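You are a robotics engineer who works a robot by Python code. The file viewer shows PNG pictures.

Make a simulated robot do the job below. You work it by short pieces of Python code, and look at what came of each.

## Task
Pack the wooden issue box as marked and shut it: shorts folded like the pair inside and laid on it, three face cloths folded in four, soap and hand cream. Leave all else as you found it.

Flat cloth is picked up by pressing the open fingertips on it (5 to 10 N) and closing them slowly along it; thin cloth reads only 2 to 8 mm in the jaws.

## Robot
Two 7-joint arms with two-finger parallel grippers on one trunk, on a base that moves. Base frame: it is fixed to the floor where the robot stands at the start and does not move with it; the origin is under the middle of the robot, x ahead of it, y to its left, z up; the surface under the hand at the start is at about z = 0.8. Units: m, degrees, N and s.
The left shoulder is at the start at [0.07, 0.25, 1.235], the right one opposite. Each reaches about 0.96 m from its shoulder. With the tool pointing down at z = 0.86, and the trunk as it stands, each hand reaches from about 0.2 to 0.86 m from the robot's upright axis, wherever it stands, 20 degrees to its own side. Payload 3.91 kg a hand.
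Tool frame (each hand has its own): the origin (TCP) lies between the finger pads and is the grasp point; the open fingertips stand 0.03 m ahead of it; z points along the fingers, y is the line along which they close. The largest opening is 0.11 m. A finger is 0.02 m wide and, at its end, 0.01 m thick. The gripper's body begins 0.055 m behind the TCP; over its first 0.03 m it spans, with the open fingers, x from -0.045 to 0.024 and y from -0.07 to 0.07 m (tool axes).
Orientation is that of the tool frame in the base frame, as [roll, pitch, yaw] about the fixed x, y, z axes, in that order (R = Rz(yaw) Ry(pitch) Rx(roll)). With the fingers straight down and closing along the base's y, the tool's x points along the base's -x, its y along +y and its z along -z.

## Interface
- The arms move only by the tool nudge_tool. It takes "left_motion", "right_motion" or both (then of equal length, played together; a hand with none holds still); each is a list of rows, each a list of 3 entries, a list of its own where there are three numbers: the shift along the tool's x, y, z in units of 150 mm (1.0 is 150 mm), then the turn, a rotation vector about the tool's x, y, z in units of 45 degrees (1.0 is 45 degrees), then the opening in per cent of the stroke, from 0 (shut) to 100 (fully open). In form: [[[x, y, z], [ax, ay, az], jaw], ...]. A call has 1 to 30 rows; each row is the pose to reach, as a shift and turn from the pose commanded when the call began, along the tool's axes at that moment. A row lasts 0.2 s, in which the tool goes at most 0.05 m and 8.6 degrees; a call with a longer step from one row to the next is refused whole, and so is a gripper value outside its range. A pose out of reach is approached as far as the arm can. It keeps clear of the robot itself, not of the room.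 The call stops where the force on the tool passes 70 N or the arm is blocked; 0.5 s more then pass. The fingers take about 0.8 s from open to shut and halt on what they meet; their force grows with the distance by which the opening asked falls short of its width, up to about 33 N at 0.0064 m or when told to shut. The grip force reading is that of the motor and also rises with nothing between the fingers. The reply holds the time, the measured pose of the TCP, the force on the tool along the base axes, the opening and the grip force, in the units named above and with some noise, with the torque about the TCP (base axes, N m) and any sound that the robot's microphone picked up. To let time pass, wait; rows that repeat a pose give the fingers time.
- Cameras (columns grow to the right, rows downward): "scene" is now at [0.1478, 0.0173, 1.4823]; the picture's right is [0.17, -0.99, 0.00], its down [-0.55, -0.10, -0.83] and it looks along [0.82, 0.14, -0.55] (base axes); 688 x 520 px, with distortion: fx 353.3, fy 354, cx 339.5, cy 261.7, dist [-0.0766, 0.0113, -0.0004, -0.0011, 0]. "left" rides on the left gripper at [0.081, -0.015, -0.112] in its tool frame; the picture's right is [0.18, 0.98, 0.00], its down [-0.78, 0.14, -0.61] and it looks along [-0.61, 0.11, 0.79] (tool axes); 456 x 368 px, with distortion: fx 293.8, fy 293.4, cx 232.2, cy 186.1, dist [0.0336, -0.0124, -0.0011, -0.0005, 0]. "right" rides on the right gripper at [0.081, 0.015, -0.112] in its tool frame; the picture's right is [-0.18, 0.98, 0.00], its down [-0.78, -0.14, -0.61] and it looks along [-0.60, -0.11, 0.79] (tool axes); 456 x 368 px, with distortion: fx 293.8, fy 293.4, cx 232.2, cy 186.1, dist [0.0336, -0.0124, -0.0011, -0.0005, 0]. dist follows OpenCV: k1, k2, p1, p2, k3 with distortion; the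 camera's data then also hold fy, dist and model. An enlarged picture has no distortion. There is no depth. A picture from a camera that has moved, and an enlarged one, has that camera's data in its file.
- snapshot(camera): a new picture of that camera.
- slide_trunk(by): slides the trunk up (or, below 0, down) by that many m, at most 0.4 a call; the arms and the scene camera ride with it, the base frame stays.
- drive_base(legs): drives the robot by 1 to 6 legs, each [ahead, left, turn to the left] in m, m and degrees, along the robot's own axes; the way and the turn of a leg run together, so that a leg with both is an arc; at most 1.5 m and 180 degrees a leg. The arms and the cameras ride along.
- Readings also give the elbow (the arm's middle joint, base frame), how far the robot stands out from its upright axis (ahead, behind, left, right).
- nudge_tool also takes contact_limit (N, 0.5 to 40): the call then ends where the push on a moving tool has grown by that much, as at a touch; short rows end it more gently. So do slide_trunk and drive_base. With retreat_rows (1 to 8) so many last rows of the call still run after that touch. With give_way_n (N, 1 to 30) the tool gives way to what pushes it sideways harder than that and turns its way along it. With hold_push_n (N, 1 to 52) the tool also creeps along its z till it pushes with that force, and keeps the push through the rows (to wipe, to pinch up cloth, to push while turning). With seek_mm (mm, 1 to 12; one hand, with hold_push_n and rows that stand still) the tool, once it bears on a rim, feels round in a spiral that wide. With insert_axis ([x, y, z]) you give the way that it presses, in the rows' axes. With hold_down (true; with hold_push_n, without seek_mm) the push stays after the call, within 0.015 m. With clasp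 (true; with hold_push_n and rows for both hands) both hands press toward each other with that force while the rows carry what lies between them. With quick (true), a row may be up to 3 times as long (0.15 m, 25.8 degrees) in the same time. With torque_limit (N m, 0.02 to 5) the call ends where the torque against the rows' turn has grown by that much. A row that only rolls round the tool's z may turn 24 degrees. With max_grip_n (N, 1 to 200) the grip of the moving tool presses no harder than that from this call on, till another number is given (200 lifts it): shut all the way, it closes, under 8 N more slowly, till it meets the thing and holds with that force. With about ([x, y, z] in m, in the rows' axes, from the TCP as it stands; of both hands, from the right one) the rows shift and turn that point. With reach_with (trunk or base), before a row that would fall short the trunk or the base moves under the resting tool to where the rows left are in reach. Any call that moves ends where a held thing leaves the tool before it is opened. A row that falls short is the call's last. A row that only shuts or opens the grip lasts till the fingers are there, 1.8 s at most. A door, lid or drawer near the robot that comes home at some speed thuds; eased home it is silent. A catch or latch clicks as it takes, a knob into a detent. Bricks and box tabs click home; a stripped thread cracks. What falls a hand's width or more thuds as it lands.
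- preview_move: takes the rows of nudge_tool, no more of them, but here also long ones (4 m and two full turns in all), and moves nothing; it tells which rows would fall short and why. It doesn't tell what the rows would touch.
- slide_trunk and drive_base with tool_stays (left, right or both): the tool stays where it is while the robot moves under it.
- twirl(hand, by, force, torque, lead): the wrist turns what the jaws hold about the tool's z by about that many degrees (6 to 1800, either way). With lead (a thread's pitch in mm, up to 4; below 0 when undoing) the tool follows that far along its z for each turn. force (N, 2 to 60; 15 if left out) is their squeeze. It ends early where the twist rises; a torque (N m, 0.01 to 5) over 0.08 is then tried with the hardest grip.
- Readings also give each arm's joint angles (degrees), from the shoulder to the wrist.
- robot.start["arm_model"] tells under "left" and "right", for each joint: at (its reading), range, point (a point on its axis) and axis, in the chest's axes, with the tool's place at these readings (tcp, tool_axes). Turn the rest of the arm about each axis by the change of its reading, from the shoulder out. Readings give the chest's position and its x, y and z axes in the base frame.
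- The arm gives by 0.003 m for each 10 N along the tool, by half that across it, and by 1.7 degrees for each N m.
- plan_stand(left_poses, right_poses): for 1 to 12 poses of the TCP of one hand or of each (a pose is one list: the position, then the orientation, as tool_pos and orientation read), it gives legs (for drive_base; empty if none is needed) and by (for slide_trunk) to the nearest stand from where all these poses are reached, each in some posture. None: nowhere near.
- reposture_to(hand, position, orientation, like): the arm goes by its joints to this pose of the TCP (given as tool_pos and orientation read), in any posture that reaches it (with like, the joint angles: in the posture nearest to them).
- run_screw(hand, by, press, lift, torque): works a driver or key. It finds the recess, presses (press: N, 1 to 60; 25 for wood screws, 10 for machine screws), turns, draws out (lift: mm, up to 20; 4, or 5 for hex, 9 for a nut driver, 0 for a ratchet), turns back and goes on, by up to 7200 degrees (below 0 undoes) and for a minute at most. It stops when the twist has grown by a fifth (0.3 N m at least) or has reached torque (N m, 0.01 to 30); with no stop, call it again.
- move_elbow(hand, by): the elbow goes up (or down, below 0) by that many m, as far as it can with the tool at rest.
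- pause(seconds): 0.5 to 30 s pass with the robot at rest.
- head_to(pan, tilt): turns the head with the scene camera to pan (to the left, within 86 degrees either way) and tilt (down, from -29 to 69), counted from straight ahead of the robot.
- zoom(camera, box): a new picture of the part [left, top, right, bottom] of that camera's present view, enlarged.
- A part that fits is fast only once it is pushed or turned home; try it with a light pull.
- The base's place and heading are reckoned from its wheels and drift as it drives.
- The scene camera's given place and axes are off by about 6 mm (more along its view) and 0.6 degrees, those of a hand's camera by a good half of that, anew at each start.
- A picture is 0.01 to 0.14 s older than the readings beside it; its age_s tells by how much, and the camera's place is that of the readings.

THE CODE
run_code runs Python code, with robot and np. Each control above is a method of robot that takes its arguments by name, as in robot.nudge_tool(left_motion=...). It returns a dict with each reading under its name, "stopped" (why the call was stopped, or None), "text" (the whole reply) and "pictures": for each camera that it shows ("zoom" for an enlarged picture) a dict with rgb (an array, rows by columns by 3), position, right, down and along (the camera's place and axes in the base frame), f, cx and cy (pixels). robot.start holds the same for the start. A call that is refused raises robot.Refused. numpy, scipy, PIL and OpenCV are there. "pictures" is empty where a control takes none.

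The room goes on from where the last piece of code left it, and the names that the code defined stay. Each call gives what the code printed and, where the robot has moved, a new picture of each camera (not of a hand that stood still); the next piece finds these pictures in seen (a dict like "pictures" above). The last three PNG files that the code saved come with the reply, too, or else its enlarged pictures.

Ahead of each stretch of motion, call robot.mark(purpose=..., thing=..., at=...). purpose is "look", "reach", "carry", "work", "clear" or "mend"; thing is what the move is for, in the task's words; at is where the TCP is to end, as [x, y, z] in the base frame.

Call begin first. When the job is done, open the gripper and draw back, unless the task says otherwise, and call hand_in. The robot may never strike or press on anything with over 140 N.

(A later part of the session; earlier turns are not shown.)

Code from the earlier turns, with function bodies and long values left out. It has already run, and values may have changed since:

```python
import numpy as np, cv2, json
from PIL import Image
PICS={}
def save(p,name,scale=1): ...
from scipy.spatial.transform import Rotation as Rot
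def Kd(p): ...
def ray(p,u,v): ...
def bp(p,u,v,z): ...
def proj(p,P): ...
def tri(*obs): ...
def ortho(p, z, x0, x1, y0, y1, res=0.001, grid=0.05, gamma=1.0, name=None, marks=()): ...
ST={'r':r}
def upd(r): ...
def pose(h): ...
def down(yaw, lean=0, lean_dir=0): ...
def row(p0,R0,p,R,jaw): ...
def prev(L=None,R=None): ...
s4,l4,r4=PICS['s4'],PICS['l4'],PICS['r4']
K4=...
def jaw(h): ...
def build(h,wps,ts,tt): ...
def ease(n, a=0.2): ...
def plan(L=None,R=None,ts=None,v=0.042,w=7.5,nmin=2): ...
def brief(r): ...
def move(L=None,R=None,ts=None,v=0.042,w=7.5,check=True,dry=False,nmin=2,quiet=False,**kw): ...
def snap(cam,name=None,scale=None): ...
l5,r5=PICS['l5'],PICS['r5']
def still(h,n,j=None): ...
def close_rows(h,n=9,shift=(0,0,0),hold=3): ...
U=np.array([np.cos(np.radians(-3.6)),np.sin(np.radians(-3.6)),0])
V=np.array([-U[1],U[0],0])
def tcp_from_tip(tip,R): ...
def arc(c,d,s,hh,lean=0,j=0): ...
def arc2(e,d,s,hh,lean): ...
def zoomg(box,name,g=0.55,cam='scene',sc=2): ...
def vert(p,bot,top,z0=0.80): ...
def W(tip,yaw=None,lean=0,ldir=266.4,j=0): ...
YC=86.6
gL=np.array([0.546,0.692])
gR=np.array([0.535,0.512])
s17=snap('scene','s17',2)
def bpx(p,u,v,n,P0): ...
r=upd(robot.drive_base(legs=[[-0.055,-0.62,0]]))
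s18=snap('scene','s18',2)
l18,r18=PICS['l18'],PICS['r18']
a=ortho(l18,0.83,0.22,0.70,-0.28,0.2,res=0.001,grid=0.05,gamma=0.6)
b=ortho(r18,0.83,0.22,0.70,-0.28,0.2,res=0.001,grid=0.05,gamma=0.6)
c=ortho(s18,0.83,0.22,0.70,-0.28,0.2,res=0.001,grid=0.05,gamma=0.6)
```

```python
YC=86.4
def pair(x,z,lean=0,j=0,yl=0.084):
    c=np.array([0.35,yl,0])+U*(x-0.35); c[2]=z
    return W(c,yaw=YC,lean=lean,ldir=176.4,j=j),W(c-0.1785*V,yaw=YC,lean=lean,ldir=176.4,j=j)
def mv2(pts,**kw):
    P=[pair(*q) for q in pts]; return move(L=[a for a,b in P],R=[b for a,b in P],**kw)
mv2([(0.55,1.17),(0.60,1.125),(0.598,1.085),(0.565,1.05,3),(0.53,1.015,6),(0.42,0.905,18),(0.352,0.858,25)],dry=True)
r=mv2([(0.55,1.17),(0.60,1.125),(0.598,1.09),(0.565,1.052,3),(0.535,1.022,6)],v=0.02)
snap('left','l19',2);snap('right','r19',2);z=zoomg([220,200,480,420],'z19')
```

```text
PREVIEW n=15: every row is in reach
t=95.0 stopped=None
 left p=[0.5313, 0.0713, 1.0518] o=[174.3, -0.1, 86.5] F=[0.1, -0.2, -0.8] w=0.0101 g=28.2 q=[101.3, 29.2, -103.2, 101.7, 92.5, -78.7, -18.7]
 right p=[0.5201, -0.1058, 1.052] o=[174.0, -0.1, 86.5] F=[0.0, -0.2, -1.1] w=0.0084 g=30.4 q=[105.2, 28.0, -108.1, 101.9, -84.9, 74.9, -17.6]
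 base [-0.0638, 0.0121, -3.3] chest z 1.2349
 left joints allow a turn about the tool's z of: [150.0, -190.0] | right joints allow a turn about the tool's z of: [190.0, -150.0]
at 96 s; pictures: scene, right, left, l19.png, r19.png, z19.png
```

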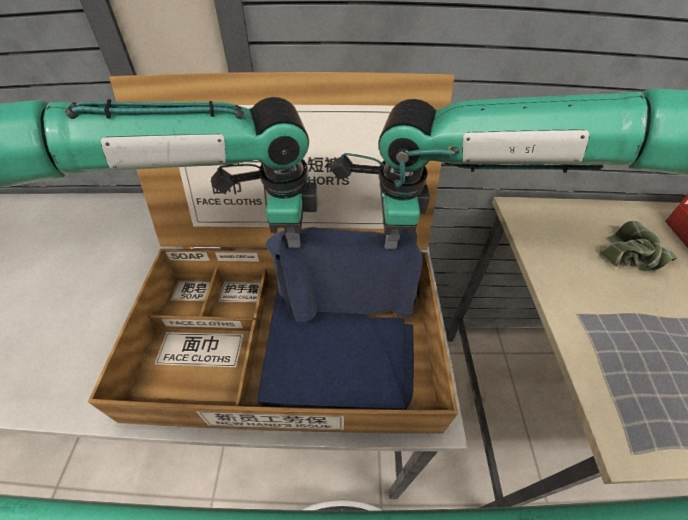

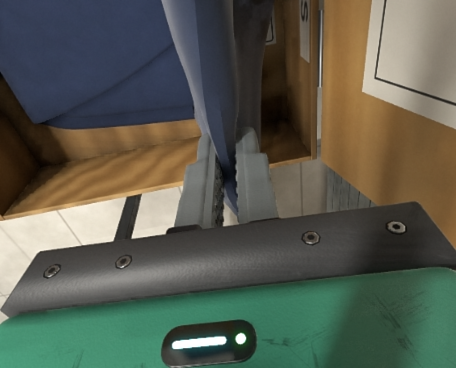

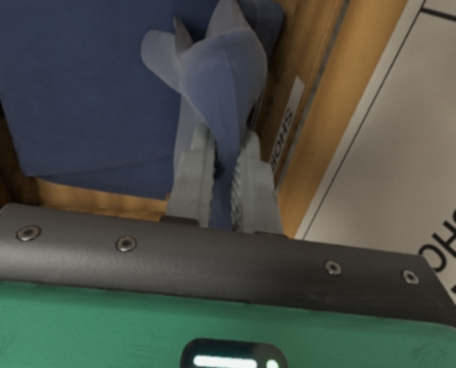

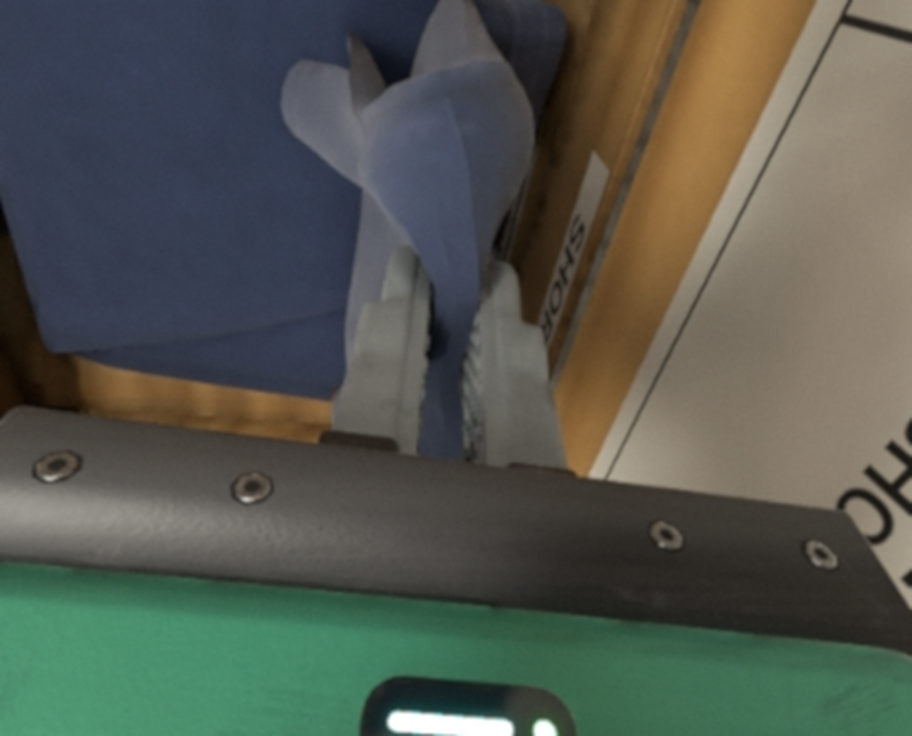

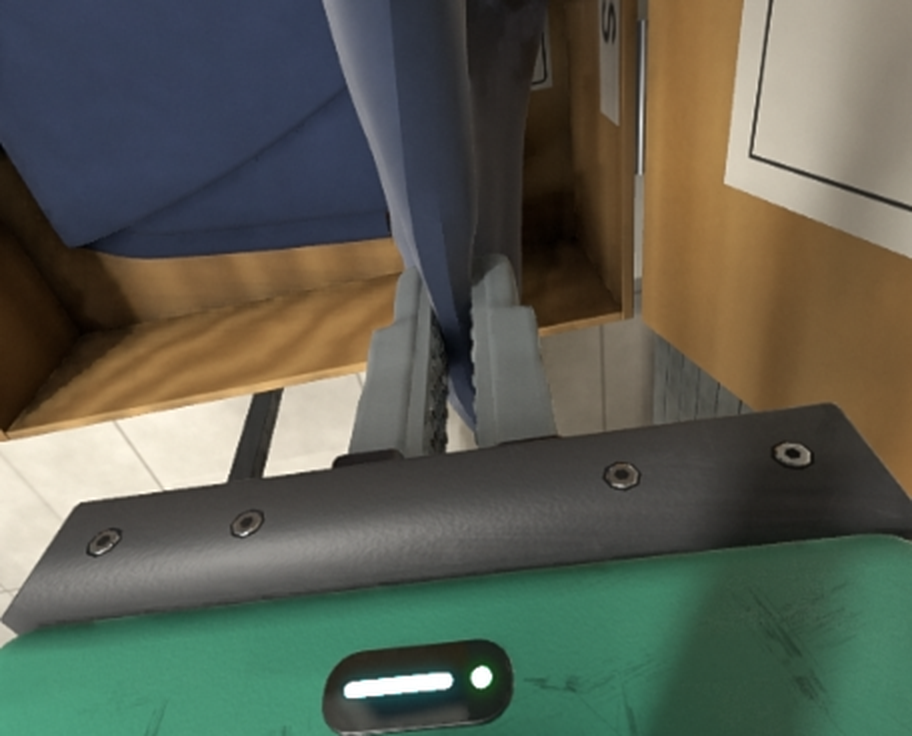

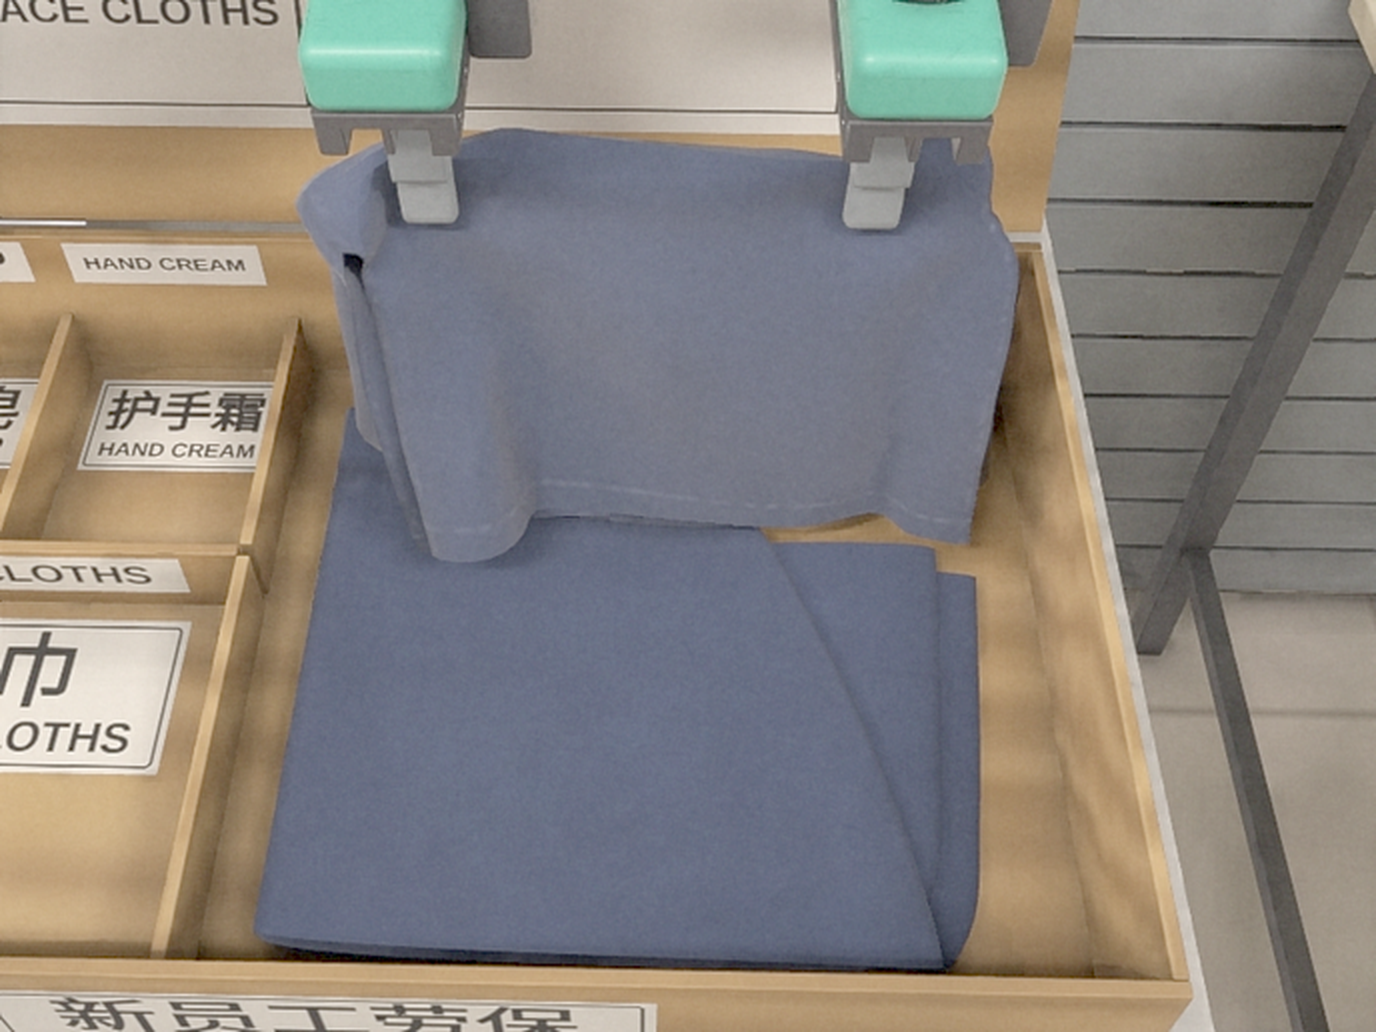

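```python
r=mv2([(0.495,0.992,10),(0.455,0.955,14),(0.42,0.922,18)],v=0.018)
z=zoomg([220,200,480,420],'z20')
```

```text
t=98.3 stopped=None
 left p=[0.411, 0.0802, 0.9504] o=[161.7, 0.2, 86.1] F=[-0.2, -0.4, -0.9] w=0.0101 g=27.7 q=[95.0, 31.4, -113.6, 126.9, 61.2, -73.3, 11.5]
 right p=[0.3996, -0.0985, 0.9505] o=[162.0, 0.0, 86.2] F=[0.2, 1.0, -0.1] w=0.0084 g=30.1 q=[98.9, 28.2, -117.5, 126.3, -116.9, 70.5, 15.6]
 base [-0.0638, 0.0121, -3.3] chest z 1.2355
 left joints allow a turn about the tool's z of: [200.0, -190.0] | right joints allow a turn about the tool's z of: [190.0, -200.0]
at 98 s; pictures: scene, right, left, z20.png
```

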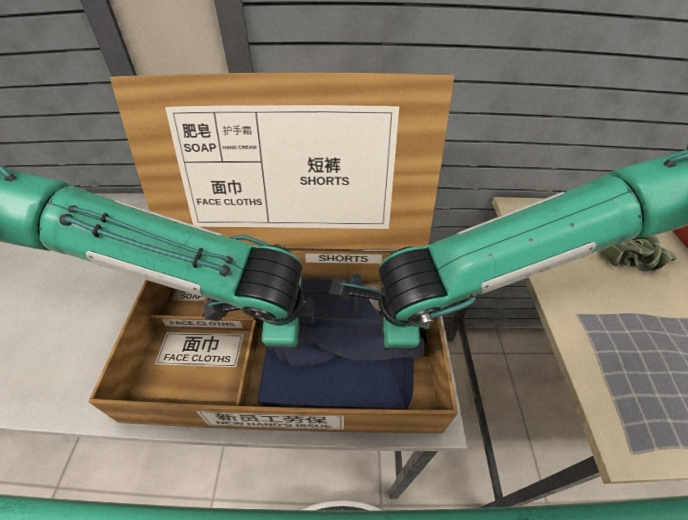

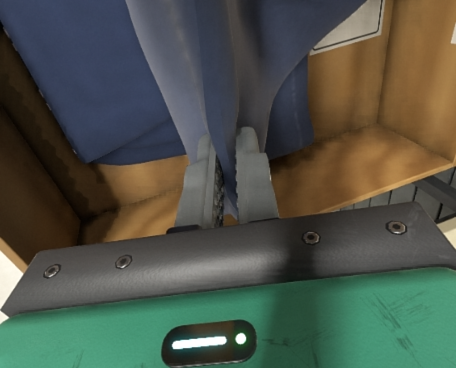

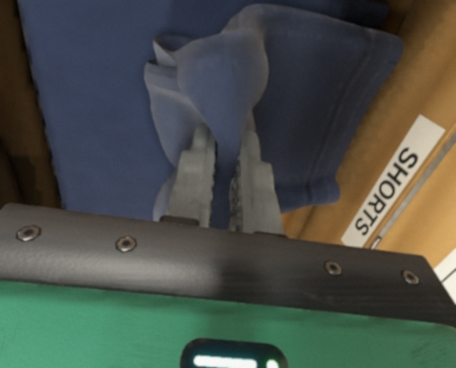

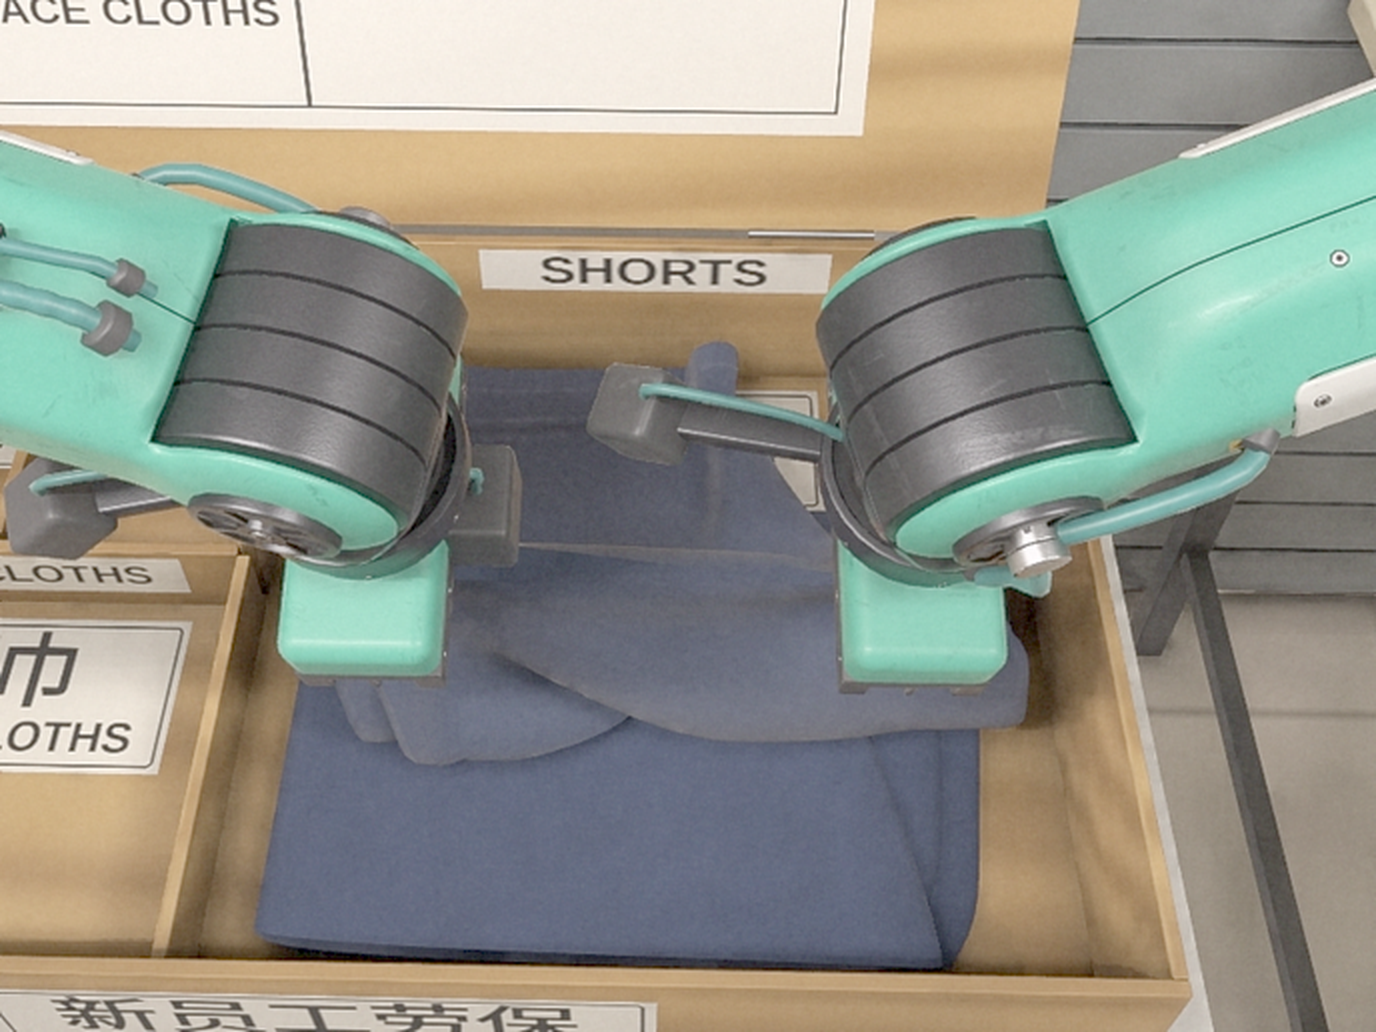

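```python
zl=zoomg([60,0,340,225],'zl20',cam='left',sc=2.5,g=0.6)
zr=zoomg([60,0,340,225],'zr20',cam='right',sc=2.5,g=0.6)
z=zoomg([250,300,380,400],'z20b')
```

```text
at 98 s; pictures: zl20.png, zr20.png, z20b.png
```

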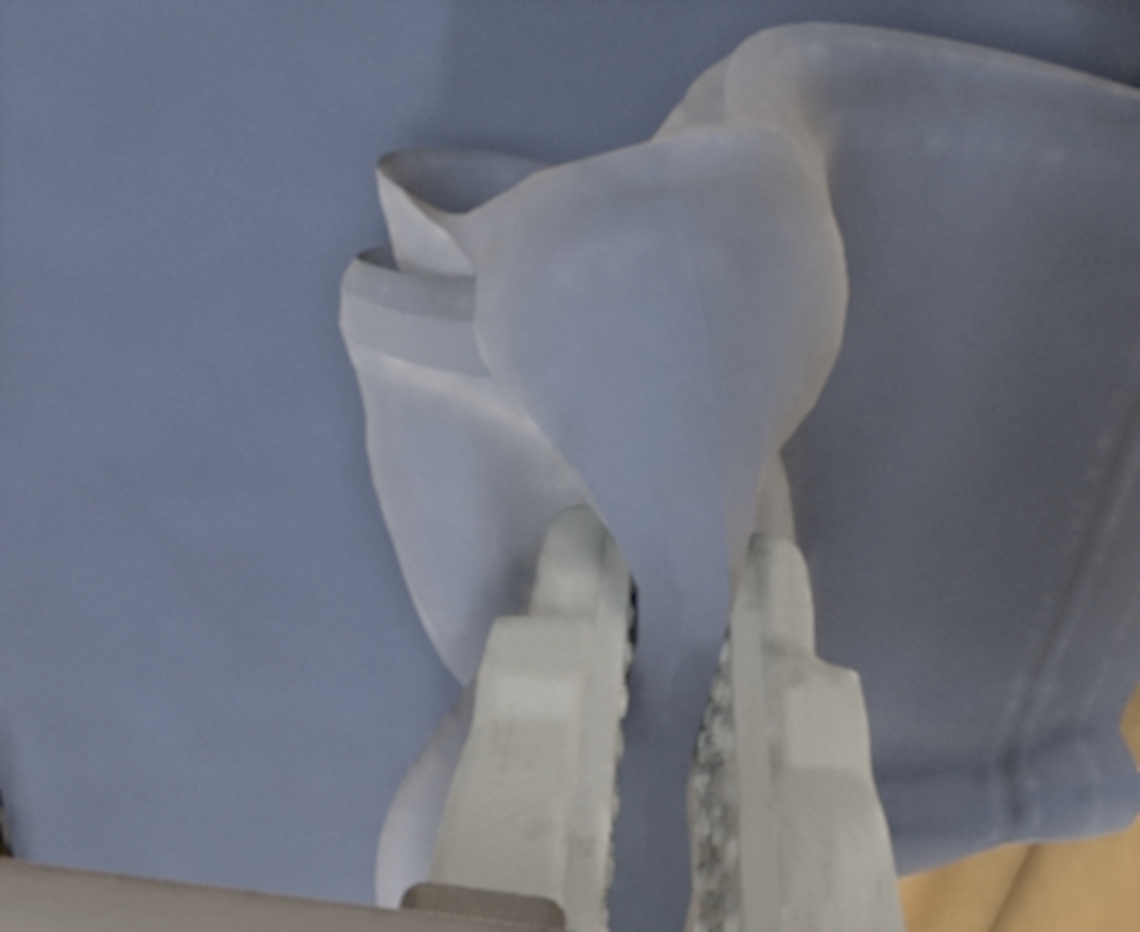

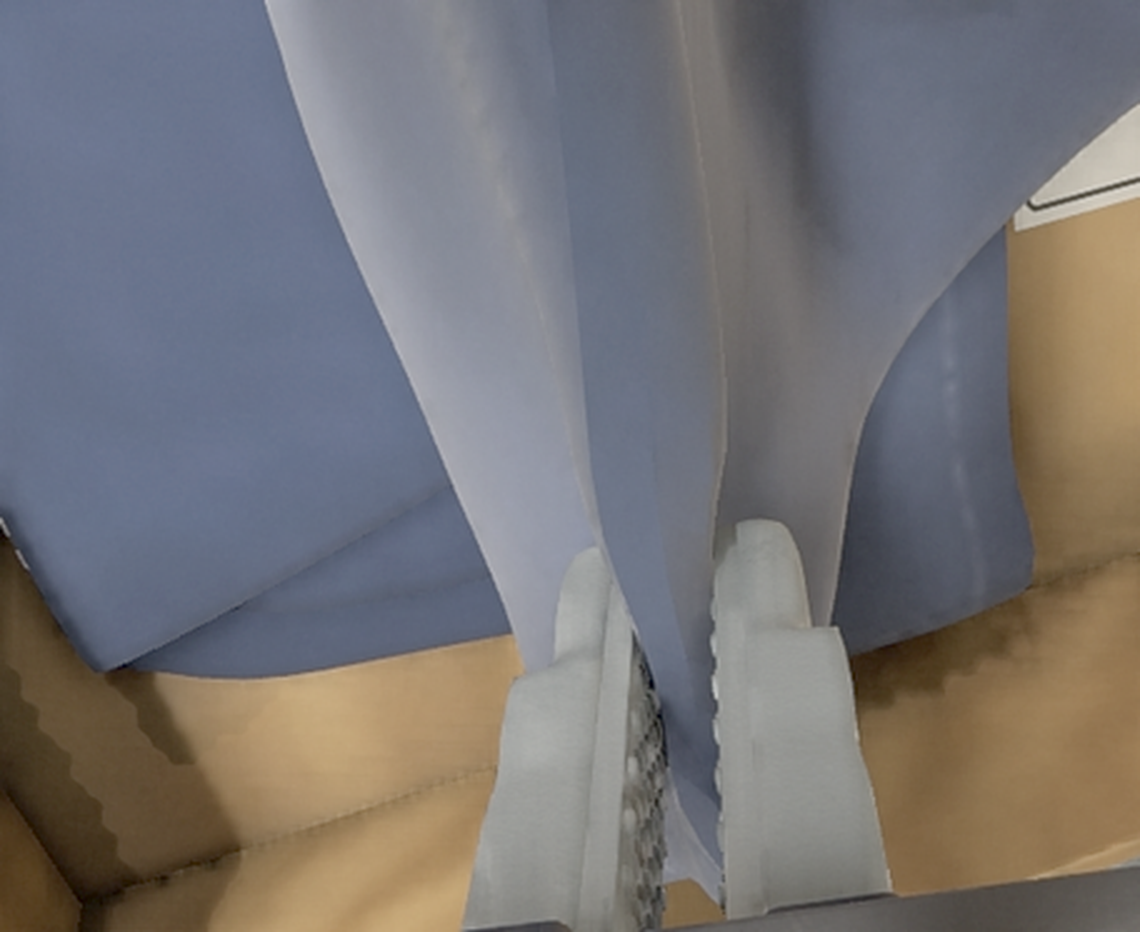

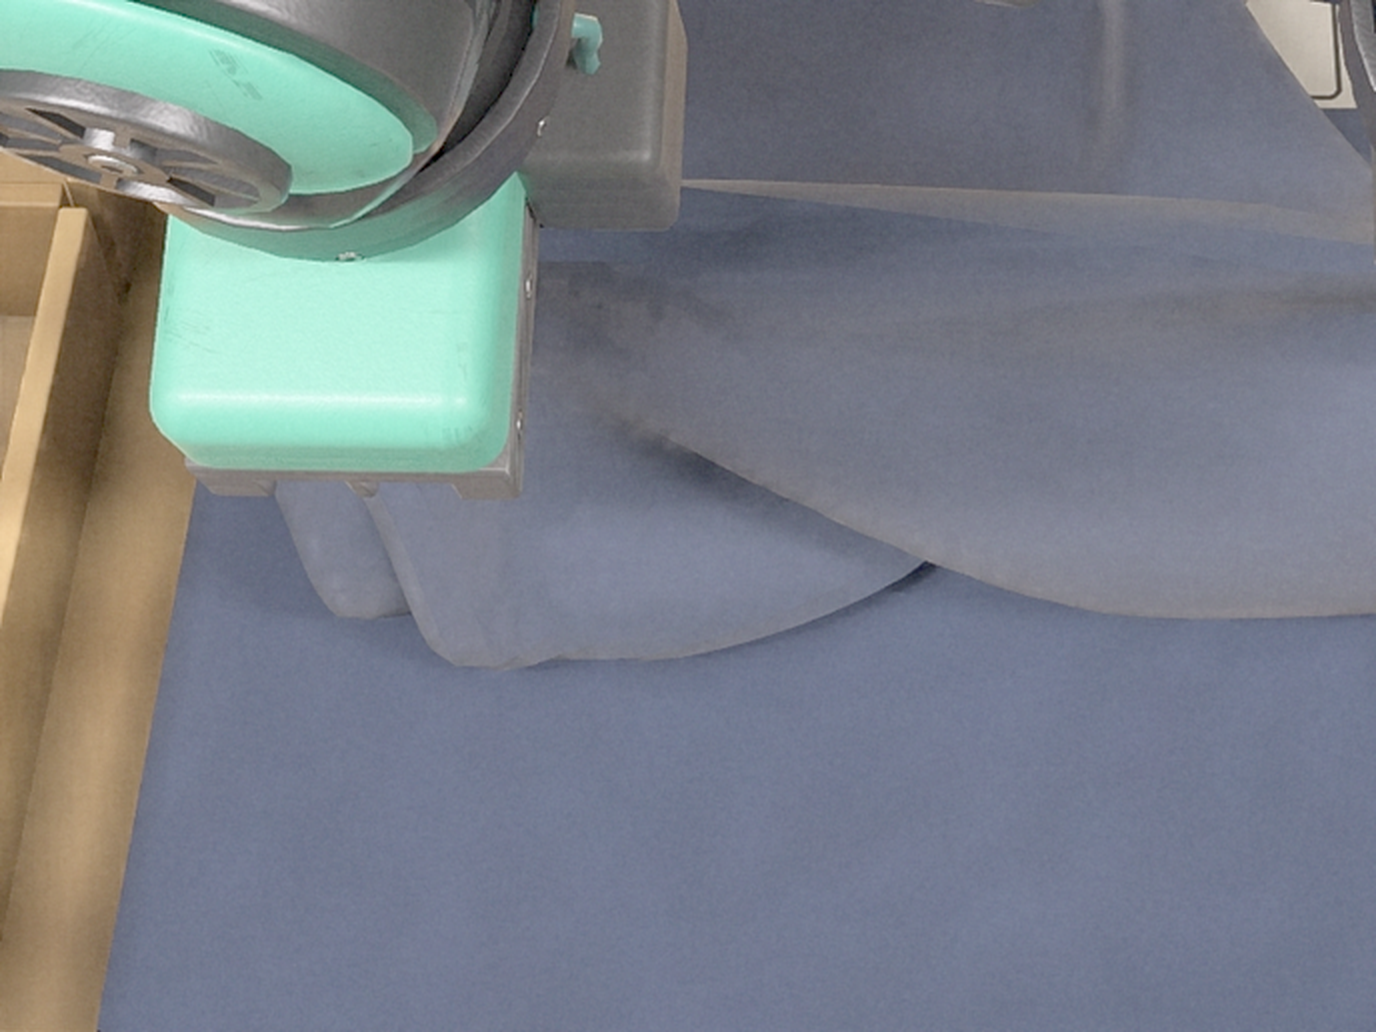

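```python
r=mv2([(0.38,0.905,22),(0.352,0.878,25),(0.348,0.862,25)],v=0.014,contact_limit=10)
z=zoomg([220,200,480,420],'z21');snap('left','l21',2);snap('right','r21',2)
```

```text
t=103.3 stopped=None
 left p=[0.3347, 0.0852, 0.889] o=[155.0, 0.1, 86.4] F=[-0.1, -0.7, 0.1] w=0.0101 g=27.5 q=[84.8, 27.0, -121.6, 134.9, 38.3, -81.7, 29.5]
 right p=[0.324, -0.0928, 0.8893] o=[155.2, -0.1, 86.6] F=[0.2, 0.3, -0.1] w=0.0084 g=30.4 q=[88.7, 22.8, -124.9, 134.2, -139.6, 79.4, 34.6]
 base [-0.0638, 0.0121, -3.3] chest z 1.239
 left joints allow a turn about the tool's z of: [230.0, -250.0] | right joints allow a turn about the tool's z of: [180.0, -230.0]
at 105 s; pictures: scene, right, left, z21.png, l21.png, r21.png
```

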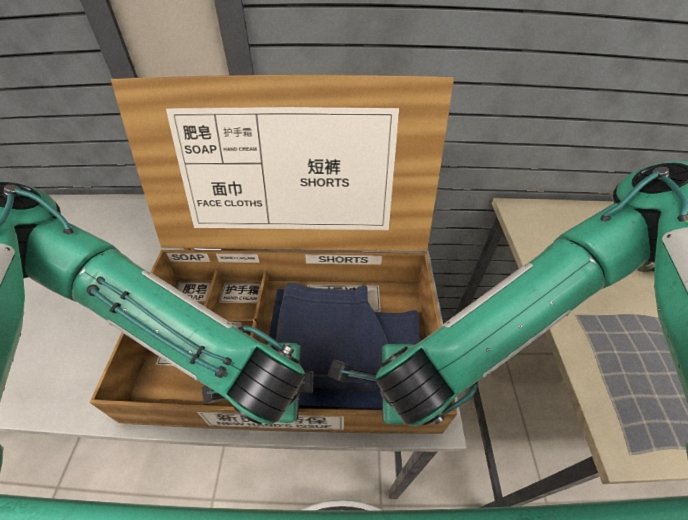

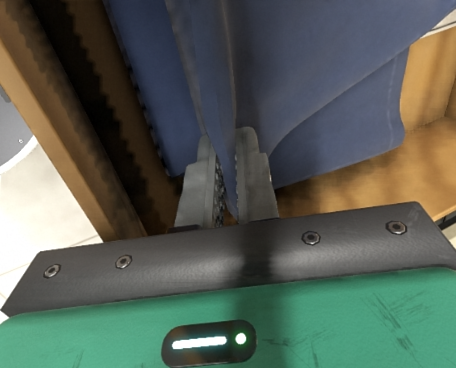

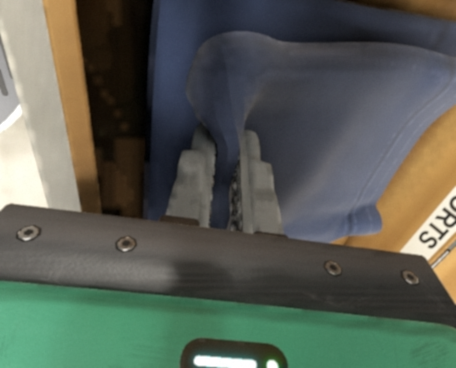

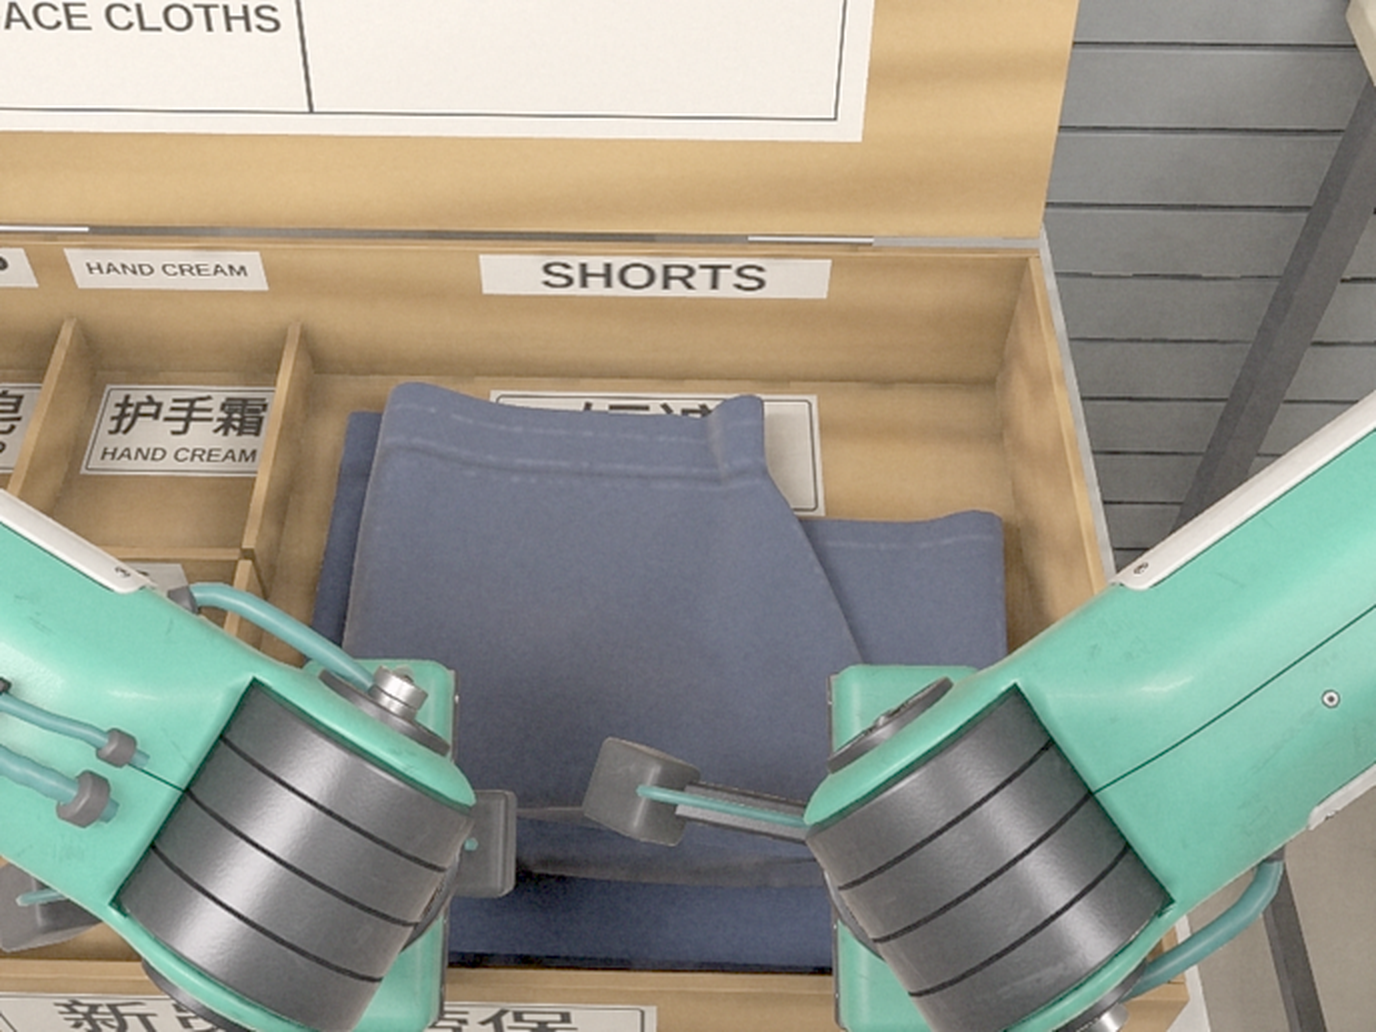

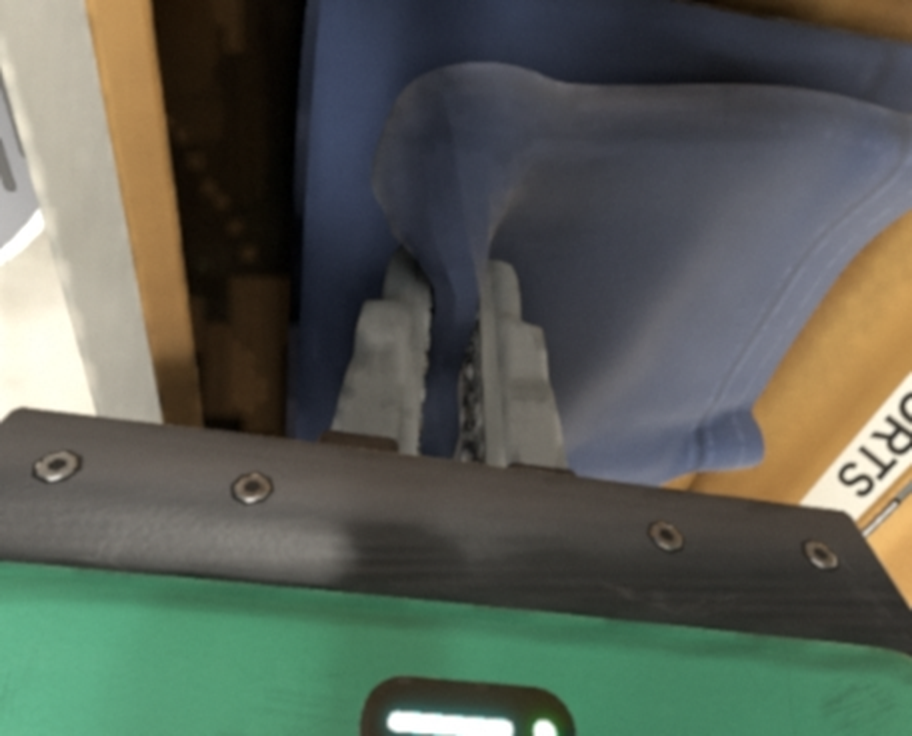

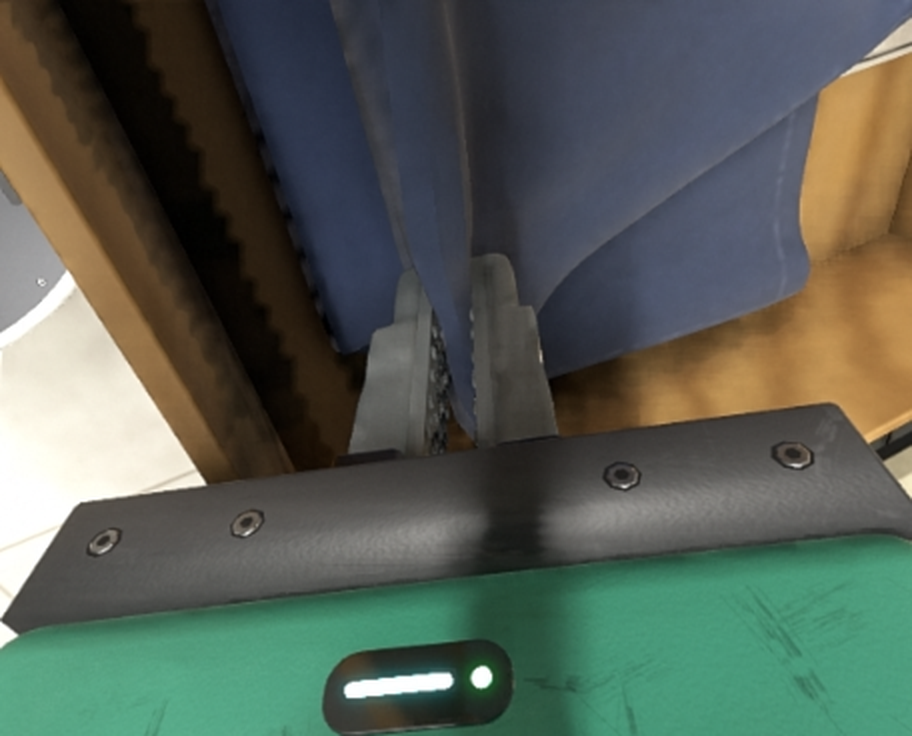

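```python
robot.mark(purpose="clear",thing="shorts",at=[0.40,0.22,1.06])
P=[pair(0.347,0.860,25,0.033,0.087),pair(0.330,0.895,25,0.036,0.087),pair(0.325,0.935,18,0.04,0.087)]
r=move(L=[a for a,b in P]+[W([0.42,0.24,1.03],yaw=110,j=0.05)],R=[b for a,b in P]+[W([0.38,-0.22,1.03],yaw=110,j=0.05)],ts=[4,7,9,15],v=0.035,nmin=14)
z=zoomg([220,200,480,420],'z22')
```

```text
t=110.2 stopped=None
 left p=[0.4197, 0.24, 1.0603] o=[-179.9, -0.1, 110.1] F=[-0.4, 0.2, -0.2] w=0.049 g=0.1 q=[104.2, 58.2, -103.9, 124.8, 94.9, -84.3, -1.3]
 right p=[0.3785, -0.2198, 1.0603] o=[179.8, 0.3, 109.8] F=[0.2, -0.1, 0.0] w=0.049 g=0.1 q=[111.5, 50.9, -112.1, 127.5, -82.9, 78.0, -39.7]
 base [-0.0638, 0.0121, -3.3] chest z 1.2366
 left joints allow a turn about the tool's z of: [170.0, -170.0] | right joints allow a turn about the tool's z of: [210.0, -130.0]
at 110 s; pictures: scene, right, left, z22.png
```

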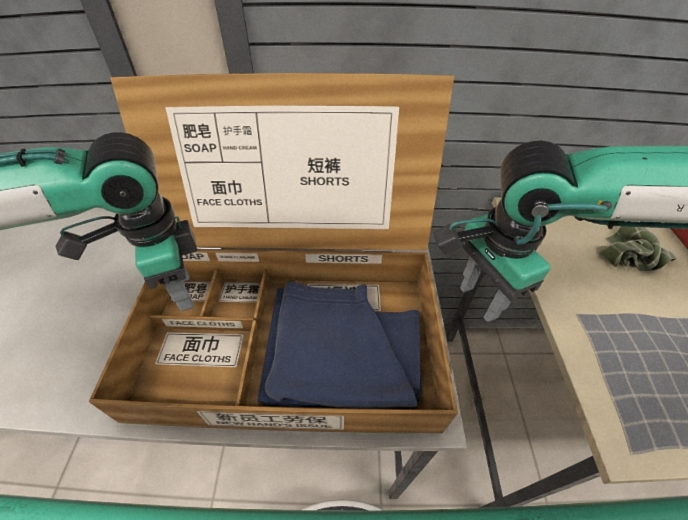

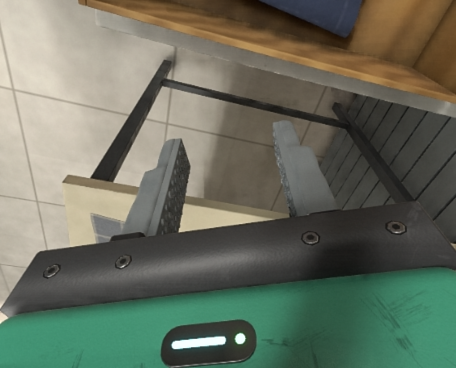

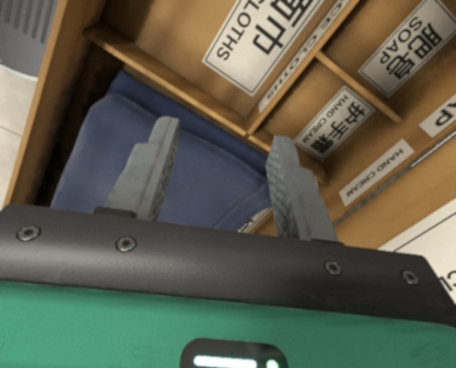

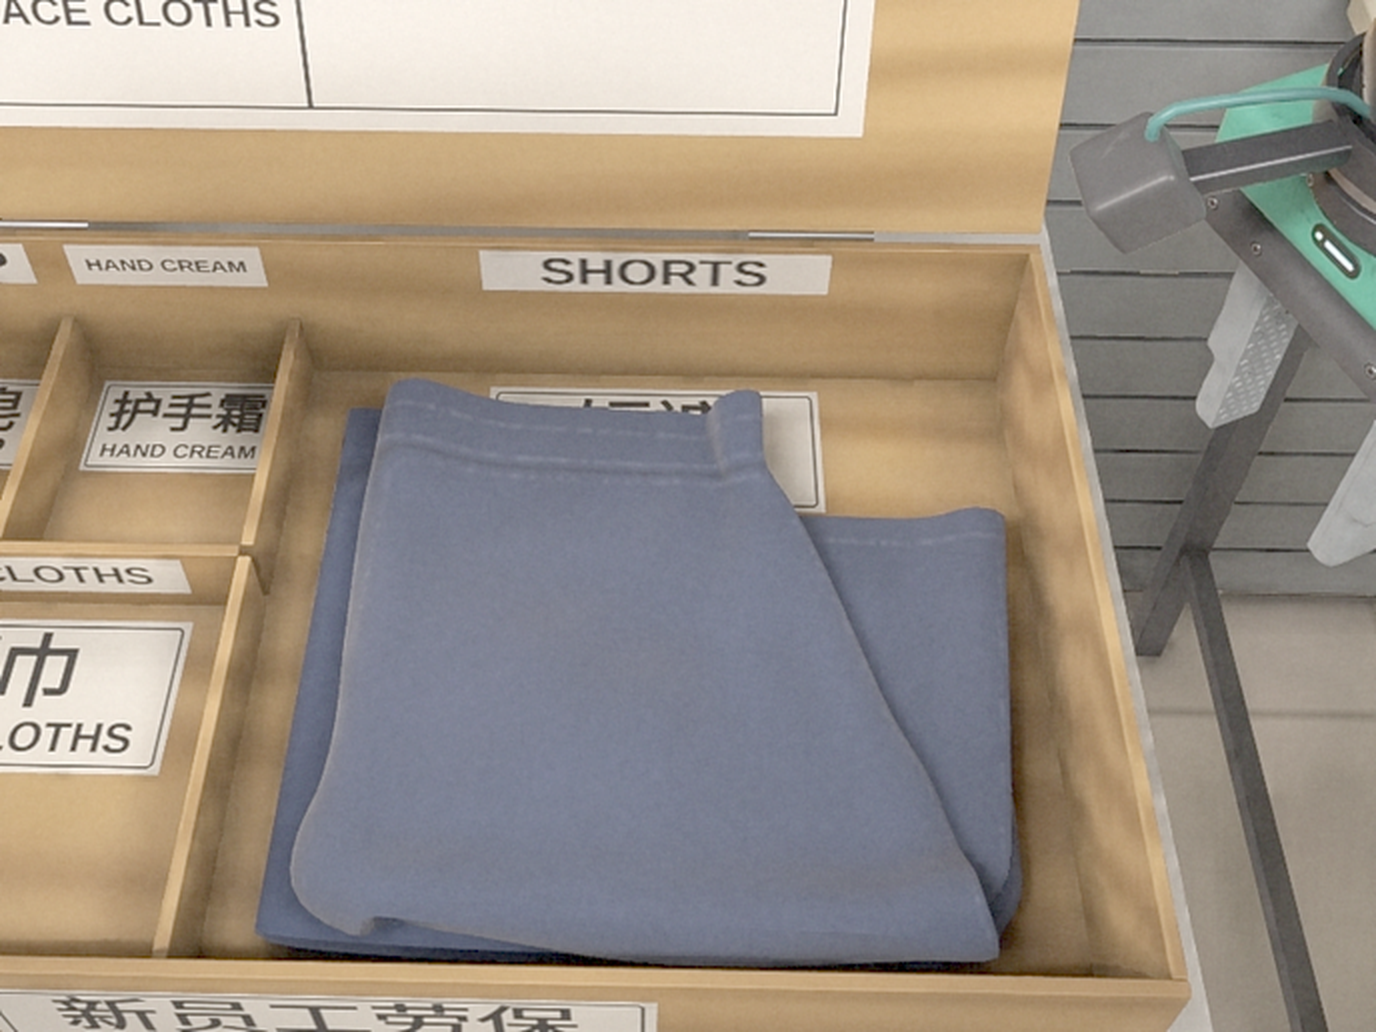

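```python
from scipy.optimize import least_squares
def tp(p,o,loc): return np.array(p)+Rot.from_euler('xyz',o,degrees=True).apply(loc)
OB=[]
def add(pic,px,p,o,loc,sc=2): OB.append((PICS[pic],np.array(px)/sc-(0.25 if sc==2 else 0),tp(p,o,loc)))
a=0.0252+.005
add('z10',(372,76),[0.6604,0.6988,1.0198],[-179.9,0,176.7],[.009,a,.03]);add('z10',(510,78),[0.6604,0.6988,1.0198],[-179.9,0,176.7],[.009,-a,.03])
add('z10',(970,544),[0.4202,0.4705,1.0203],[-179.9,0.4,176.5],[.009,a,.03])
a=.0122+.005
add('z9',(712,161),[0.7547,0.5409,0.8487],[170,0.3,176.5],[.009,a,.03]);add('z9',(770,167),[0.7547,0.5409,0.8487],[170,0.3,176.5],[.009,-a,.03])
add('z9',(988,889),[0.3589,0.4624,0.8522],[-172.9,-0.2,176.6],[.009,a,.03])
add('z16',(462,381),[0.5465,0.6911,0.9563],[-179.6,-0.1,86.7],[0,-.014,.03]);add('z16',(866,389),[0.5357,0.5118,0.9564],[-179.5,0,86.6],[0,-.013,.03])
add('z19',(430,222),[0.5313,0.0713,1.0518],[174.3,-0.1,86.5],[0,-.014,.03]);add('z19',(872,228),[0.5201,-0.1058,1.052],[174,-0.1,86.5],[0,-.013,.03])
add('s18',(285,201),[0.4521,0.0639,1.2201],[179.9,0.2,86.6],[0,-.014,.03],1);add('s18',(423.5,203),[0.4397,-0.115,1.2192],[-180,0.2,86.3],[0,-.013,.03],1)
add('s4',(384,129.5),[0.5325,0.7644,1.3203],[-179.8,0.3,176.9],[.009,.06,.03],1);add('s4',(496.5,132),[0.5325,0.7644,1.3203],[-179.8,0.3,176.9],[.009,-.06,.03],1)
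add('s4',(95.5,120.5),[0.6269,1.2478,1.2994],[179.8,-0.2,177.6],[.009,-.06,.03],1);add('s4',(12,124),[0.6269,1.2478,1.2994],[179.8,-0.2,177.6],[.009,.06,.03],1)
add('s10',(305,361),[0.5456,0.692,0.8344],[179.8,0.1,86.5],[0,-.046,.03],1);add('s10',(392,362),[0.5356,0.5122,0.836],[179.5,0,86.5],[0,-.046,.03],1)
def corr(p,x):
    M=np.stack([p['right'],p['down'],p['along']],1); q=dict(p)
    q['position']=np.array(p['position'])+M@x[3:6]; M2=M@Rot.from_rotvec(x[:3]).as_matrix()
    q['right'],q['down'],q['along']=M2.T; return q
def res(x,pr=True):
    e=[]
    for p,px,P in OB:
        q=corr(p,x); d=(P-q['position'])@q['along']; e+=list((proj(q,P)[0]-px)/p['f']*d/0.003)
    return np.array(e+(list(x[:3]/0.01)+list(x[3:]/0.007) if pr else []))
print((res(np.zeros(6),False)*3).reshape(-1,2).round(1).T)
XS=least_squares(res,np.zeros(6)).x; print(np.degrees(XS[:3]),XS[3:]); print((res(XS,False)*3).reshape(-1,2).round(1).T)
c4=corr(s4,XS)
for k in ('wL','hLo'): print(k,bp(c4,*K4[k],0.805))
print(bp(l5,243.5,155.5,0.815),bp(c4,313,246,0.815),bp(r5,266,26,0.805))
for nm,pts in (('orange',[(163,224),(260,224),(238,307.5),(121,305)]),('teal',[(108,314.5),(228,317),(191.5,454),(42,444.5)])):
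    C=np.array([bp(c4,*q,0.804) for q in pts]); print(nm,C[:,:2].round(3).tolist(),C.mean(0))
```

```text
[[-11.6 -12.7  -2.4 -14.5 -14.4  -2.5 -11.2  -2.8 -11.3  -2.6 -11.   -4.5
   -0.4   2.1 -16.4 -20.1  -9.1  -4.4]
 [ -9.1  -9.7  -8.1 -11.5 -10.7  -9.5  -9.1 -11.7  -9.9 -11.9 -10.6 -11.
  -10.3 -10.7  -8.2  -7.6  -8.8 -10.8]]
[ 0.5121 -0.9938 -0.6193] [ 0.0029 -0.0041 -0.0094]
[[-0.3 -2.6  0.9 -2.8 -2.9  1.1 -2.8  3.4 -1.5  4.5 -3.6 -0.8  3.4  3.7
  -0.3  0.3 -0.9  1.9]
 [ 0.5  0.5  0.4  0.9  2.  -0.4 -1.5 -1.7 -0.6 -0.9 -1.4 -0.5  1.   0.9
   1.8  1.4 -1.8 -1.1]]
wL [0.8411 0.9386 0.805 ]
hLo [0.3561 1.0853 0.805 ]
[0.8272 0.9341 0.815 ] [0.8312 0.9378 0.815 ] [0.3669 1.0803 0.805 ]
orange [[0.947, 1.375], [0.935, 1.091], [0.65, 1.107], [0.663, 1.389]] [0.7985 1.2403 0.804 ]
teal [[0.636, 1.41], [0.624, 1.125], [0.339, 1.141], [0.351, 1.425]] [0.4877 1.2754 0.804 ]
at 110 s; pictures: none, as the robot has not moved
```

```python
ims=[]
for h in ('left','right'):
    z=robot.zoom(camera=h,box=[130,90,330,230])['pictures']['zoom']; p,R=pose(h); w=ST['r'][h+'_grip_width']
    im=cv2.resize(z['rgb'],None,fx=1.5,fy=1.5,interpolation=cv2.INTER_CUBIC)
    for s in (1,-1):
        c=np.array([p+R.apply([xx,s*(w/2+t),0.03]) for xx,t in ((.01,0),(.01,.01),(-.01,.01),(-.01,0))])
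        uv=(proj(z,c)+.5)*1.5-.5; cv2.polylines(im,[np.round(uv).astype(np.int32)],True,(255,0,0),1,cv2.LINE_AA)
    ims.append(im); print(h,z['f']*1.5)
Image.fromarray(np.hstack(ims)).save('cal.png')
```

```text
left 1008.9000000000001
right 1008.9000000000001
at 110 s; pictures: cal.png
```

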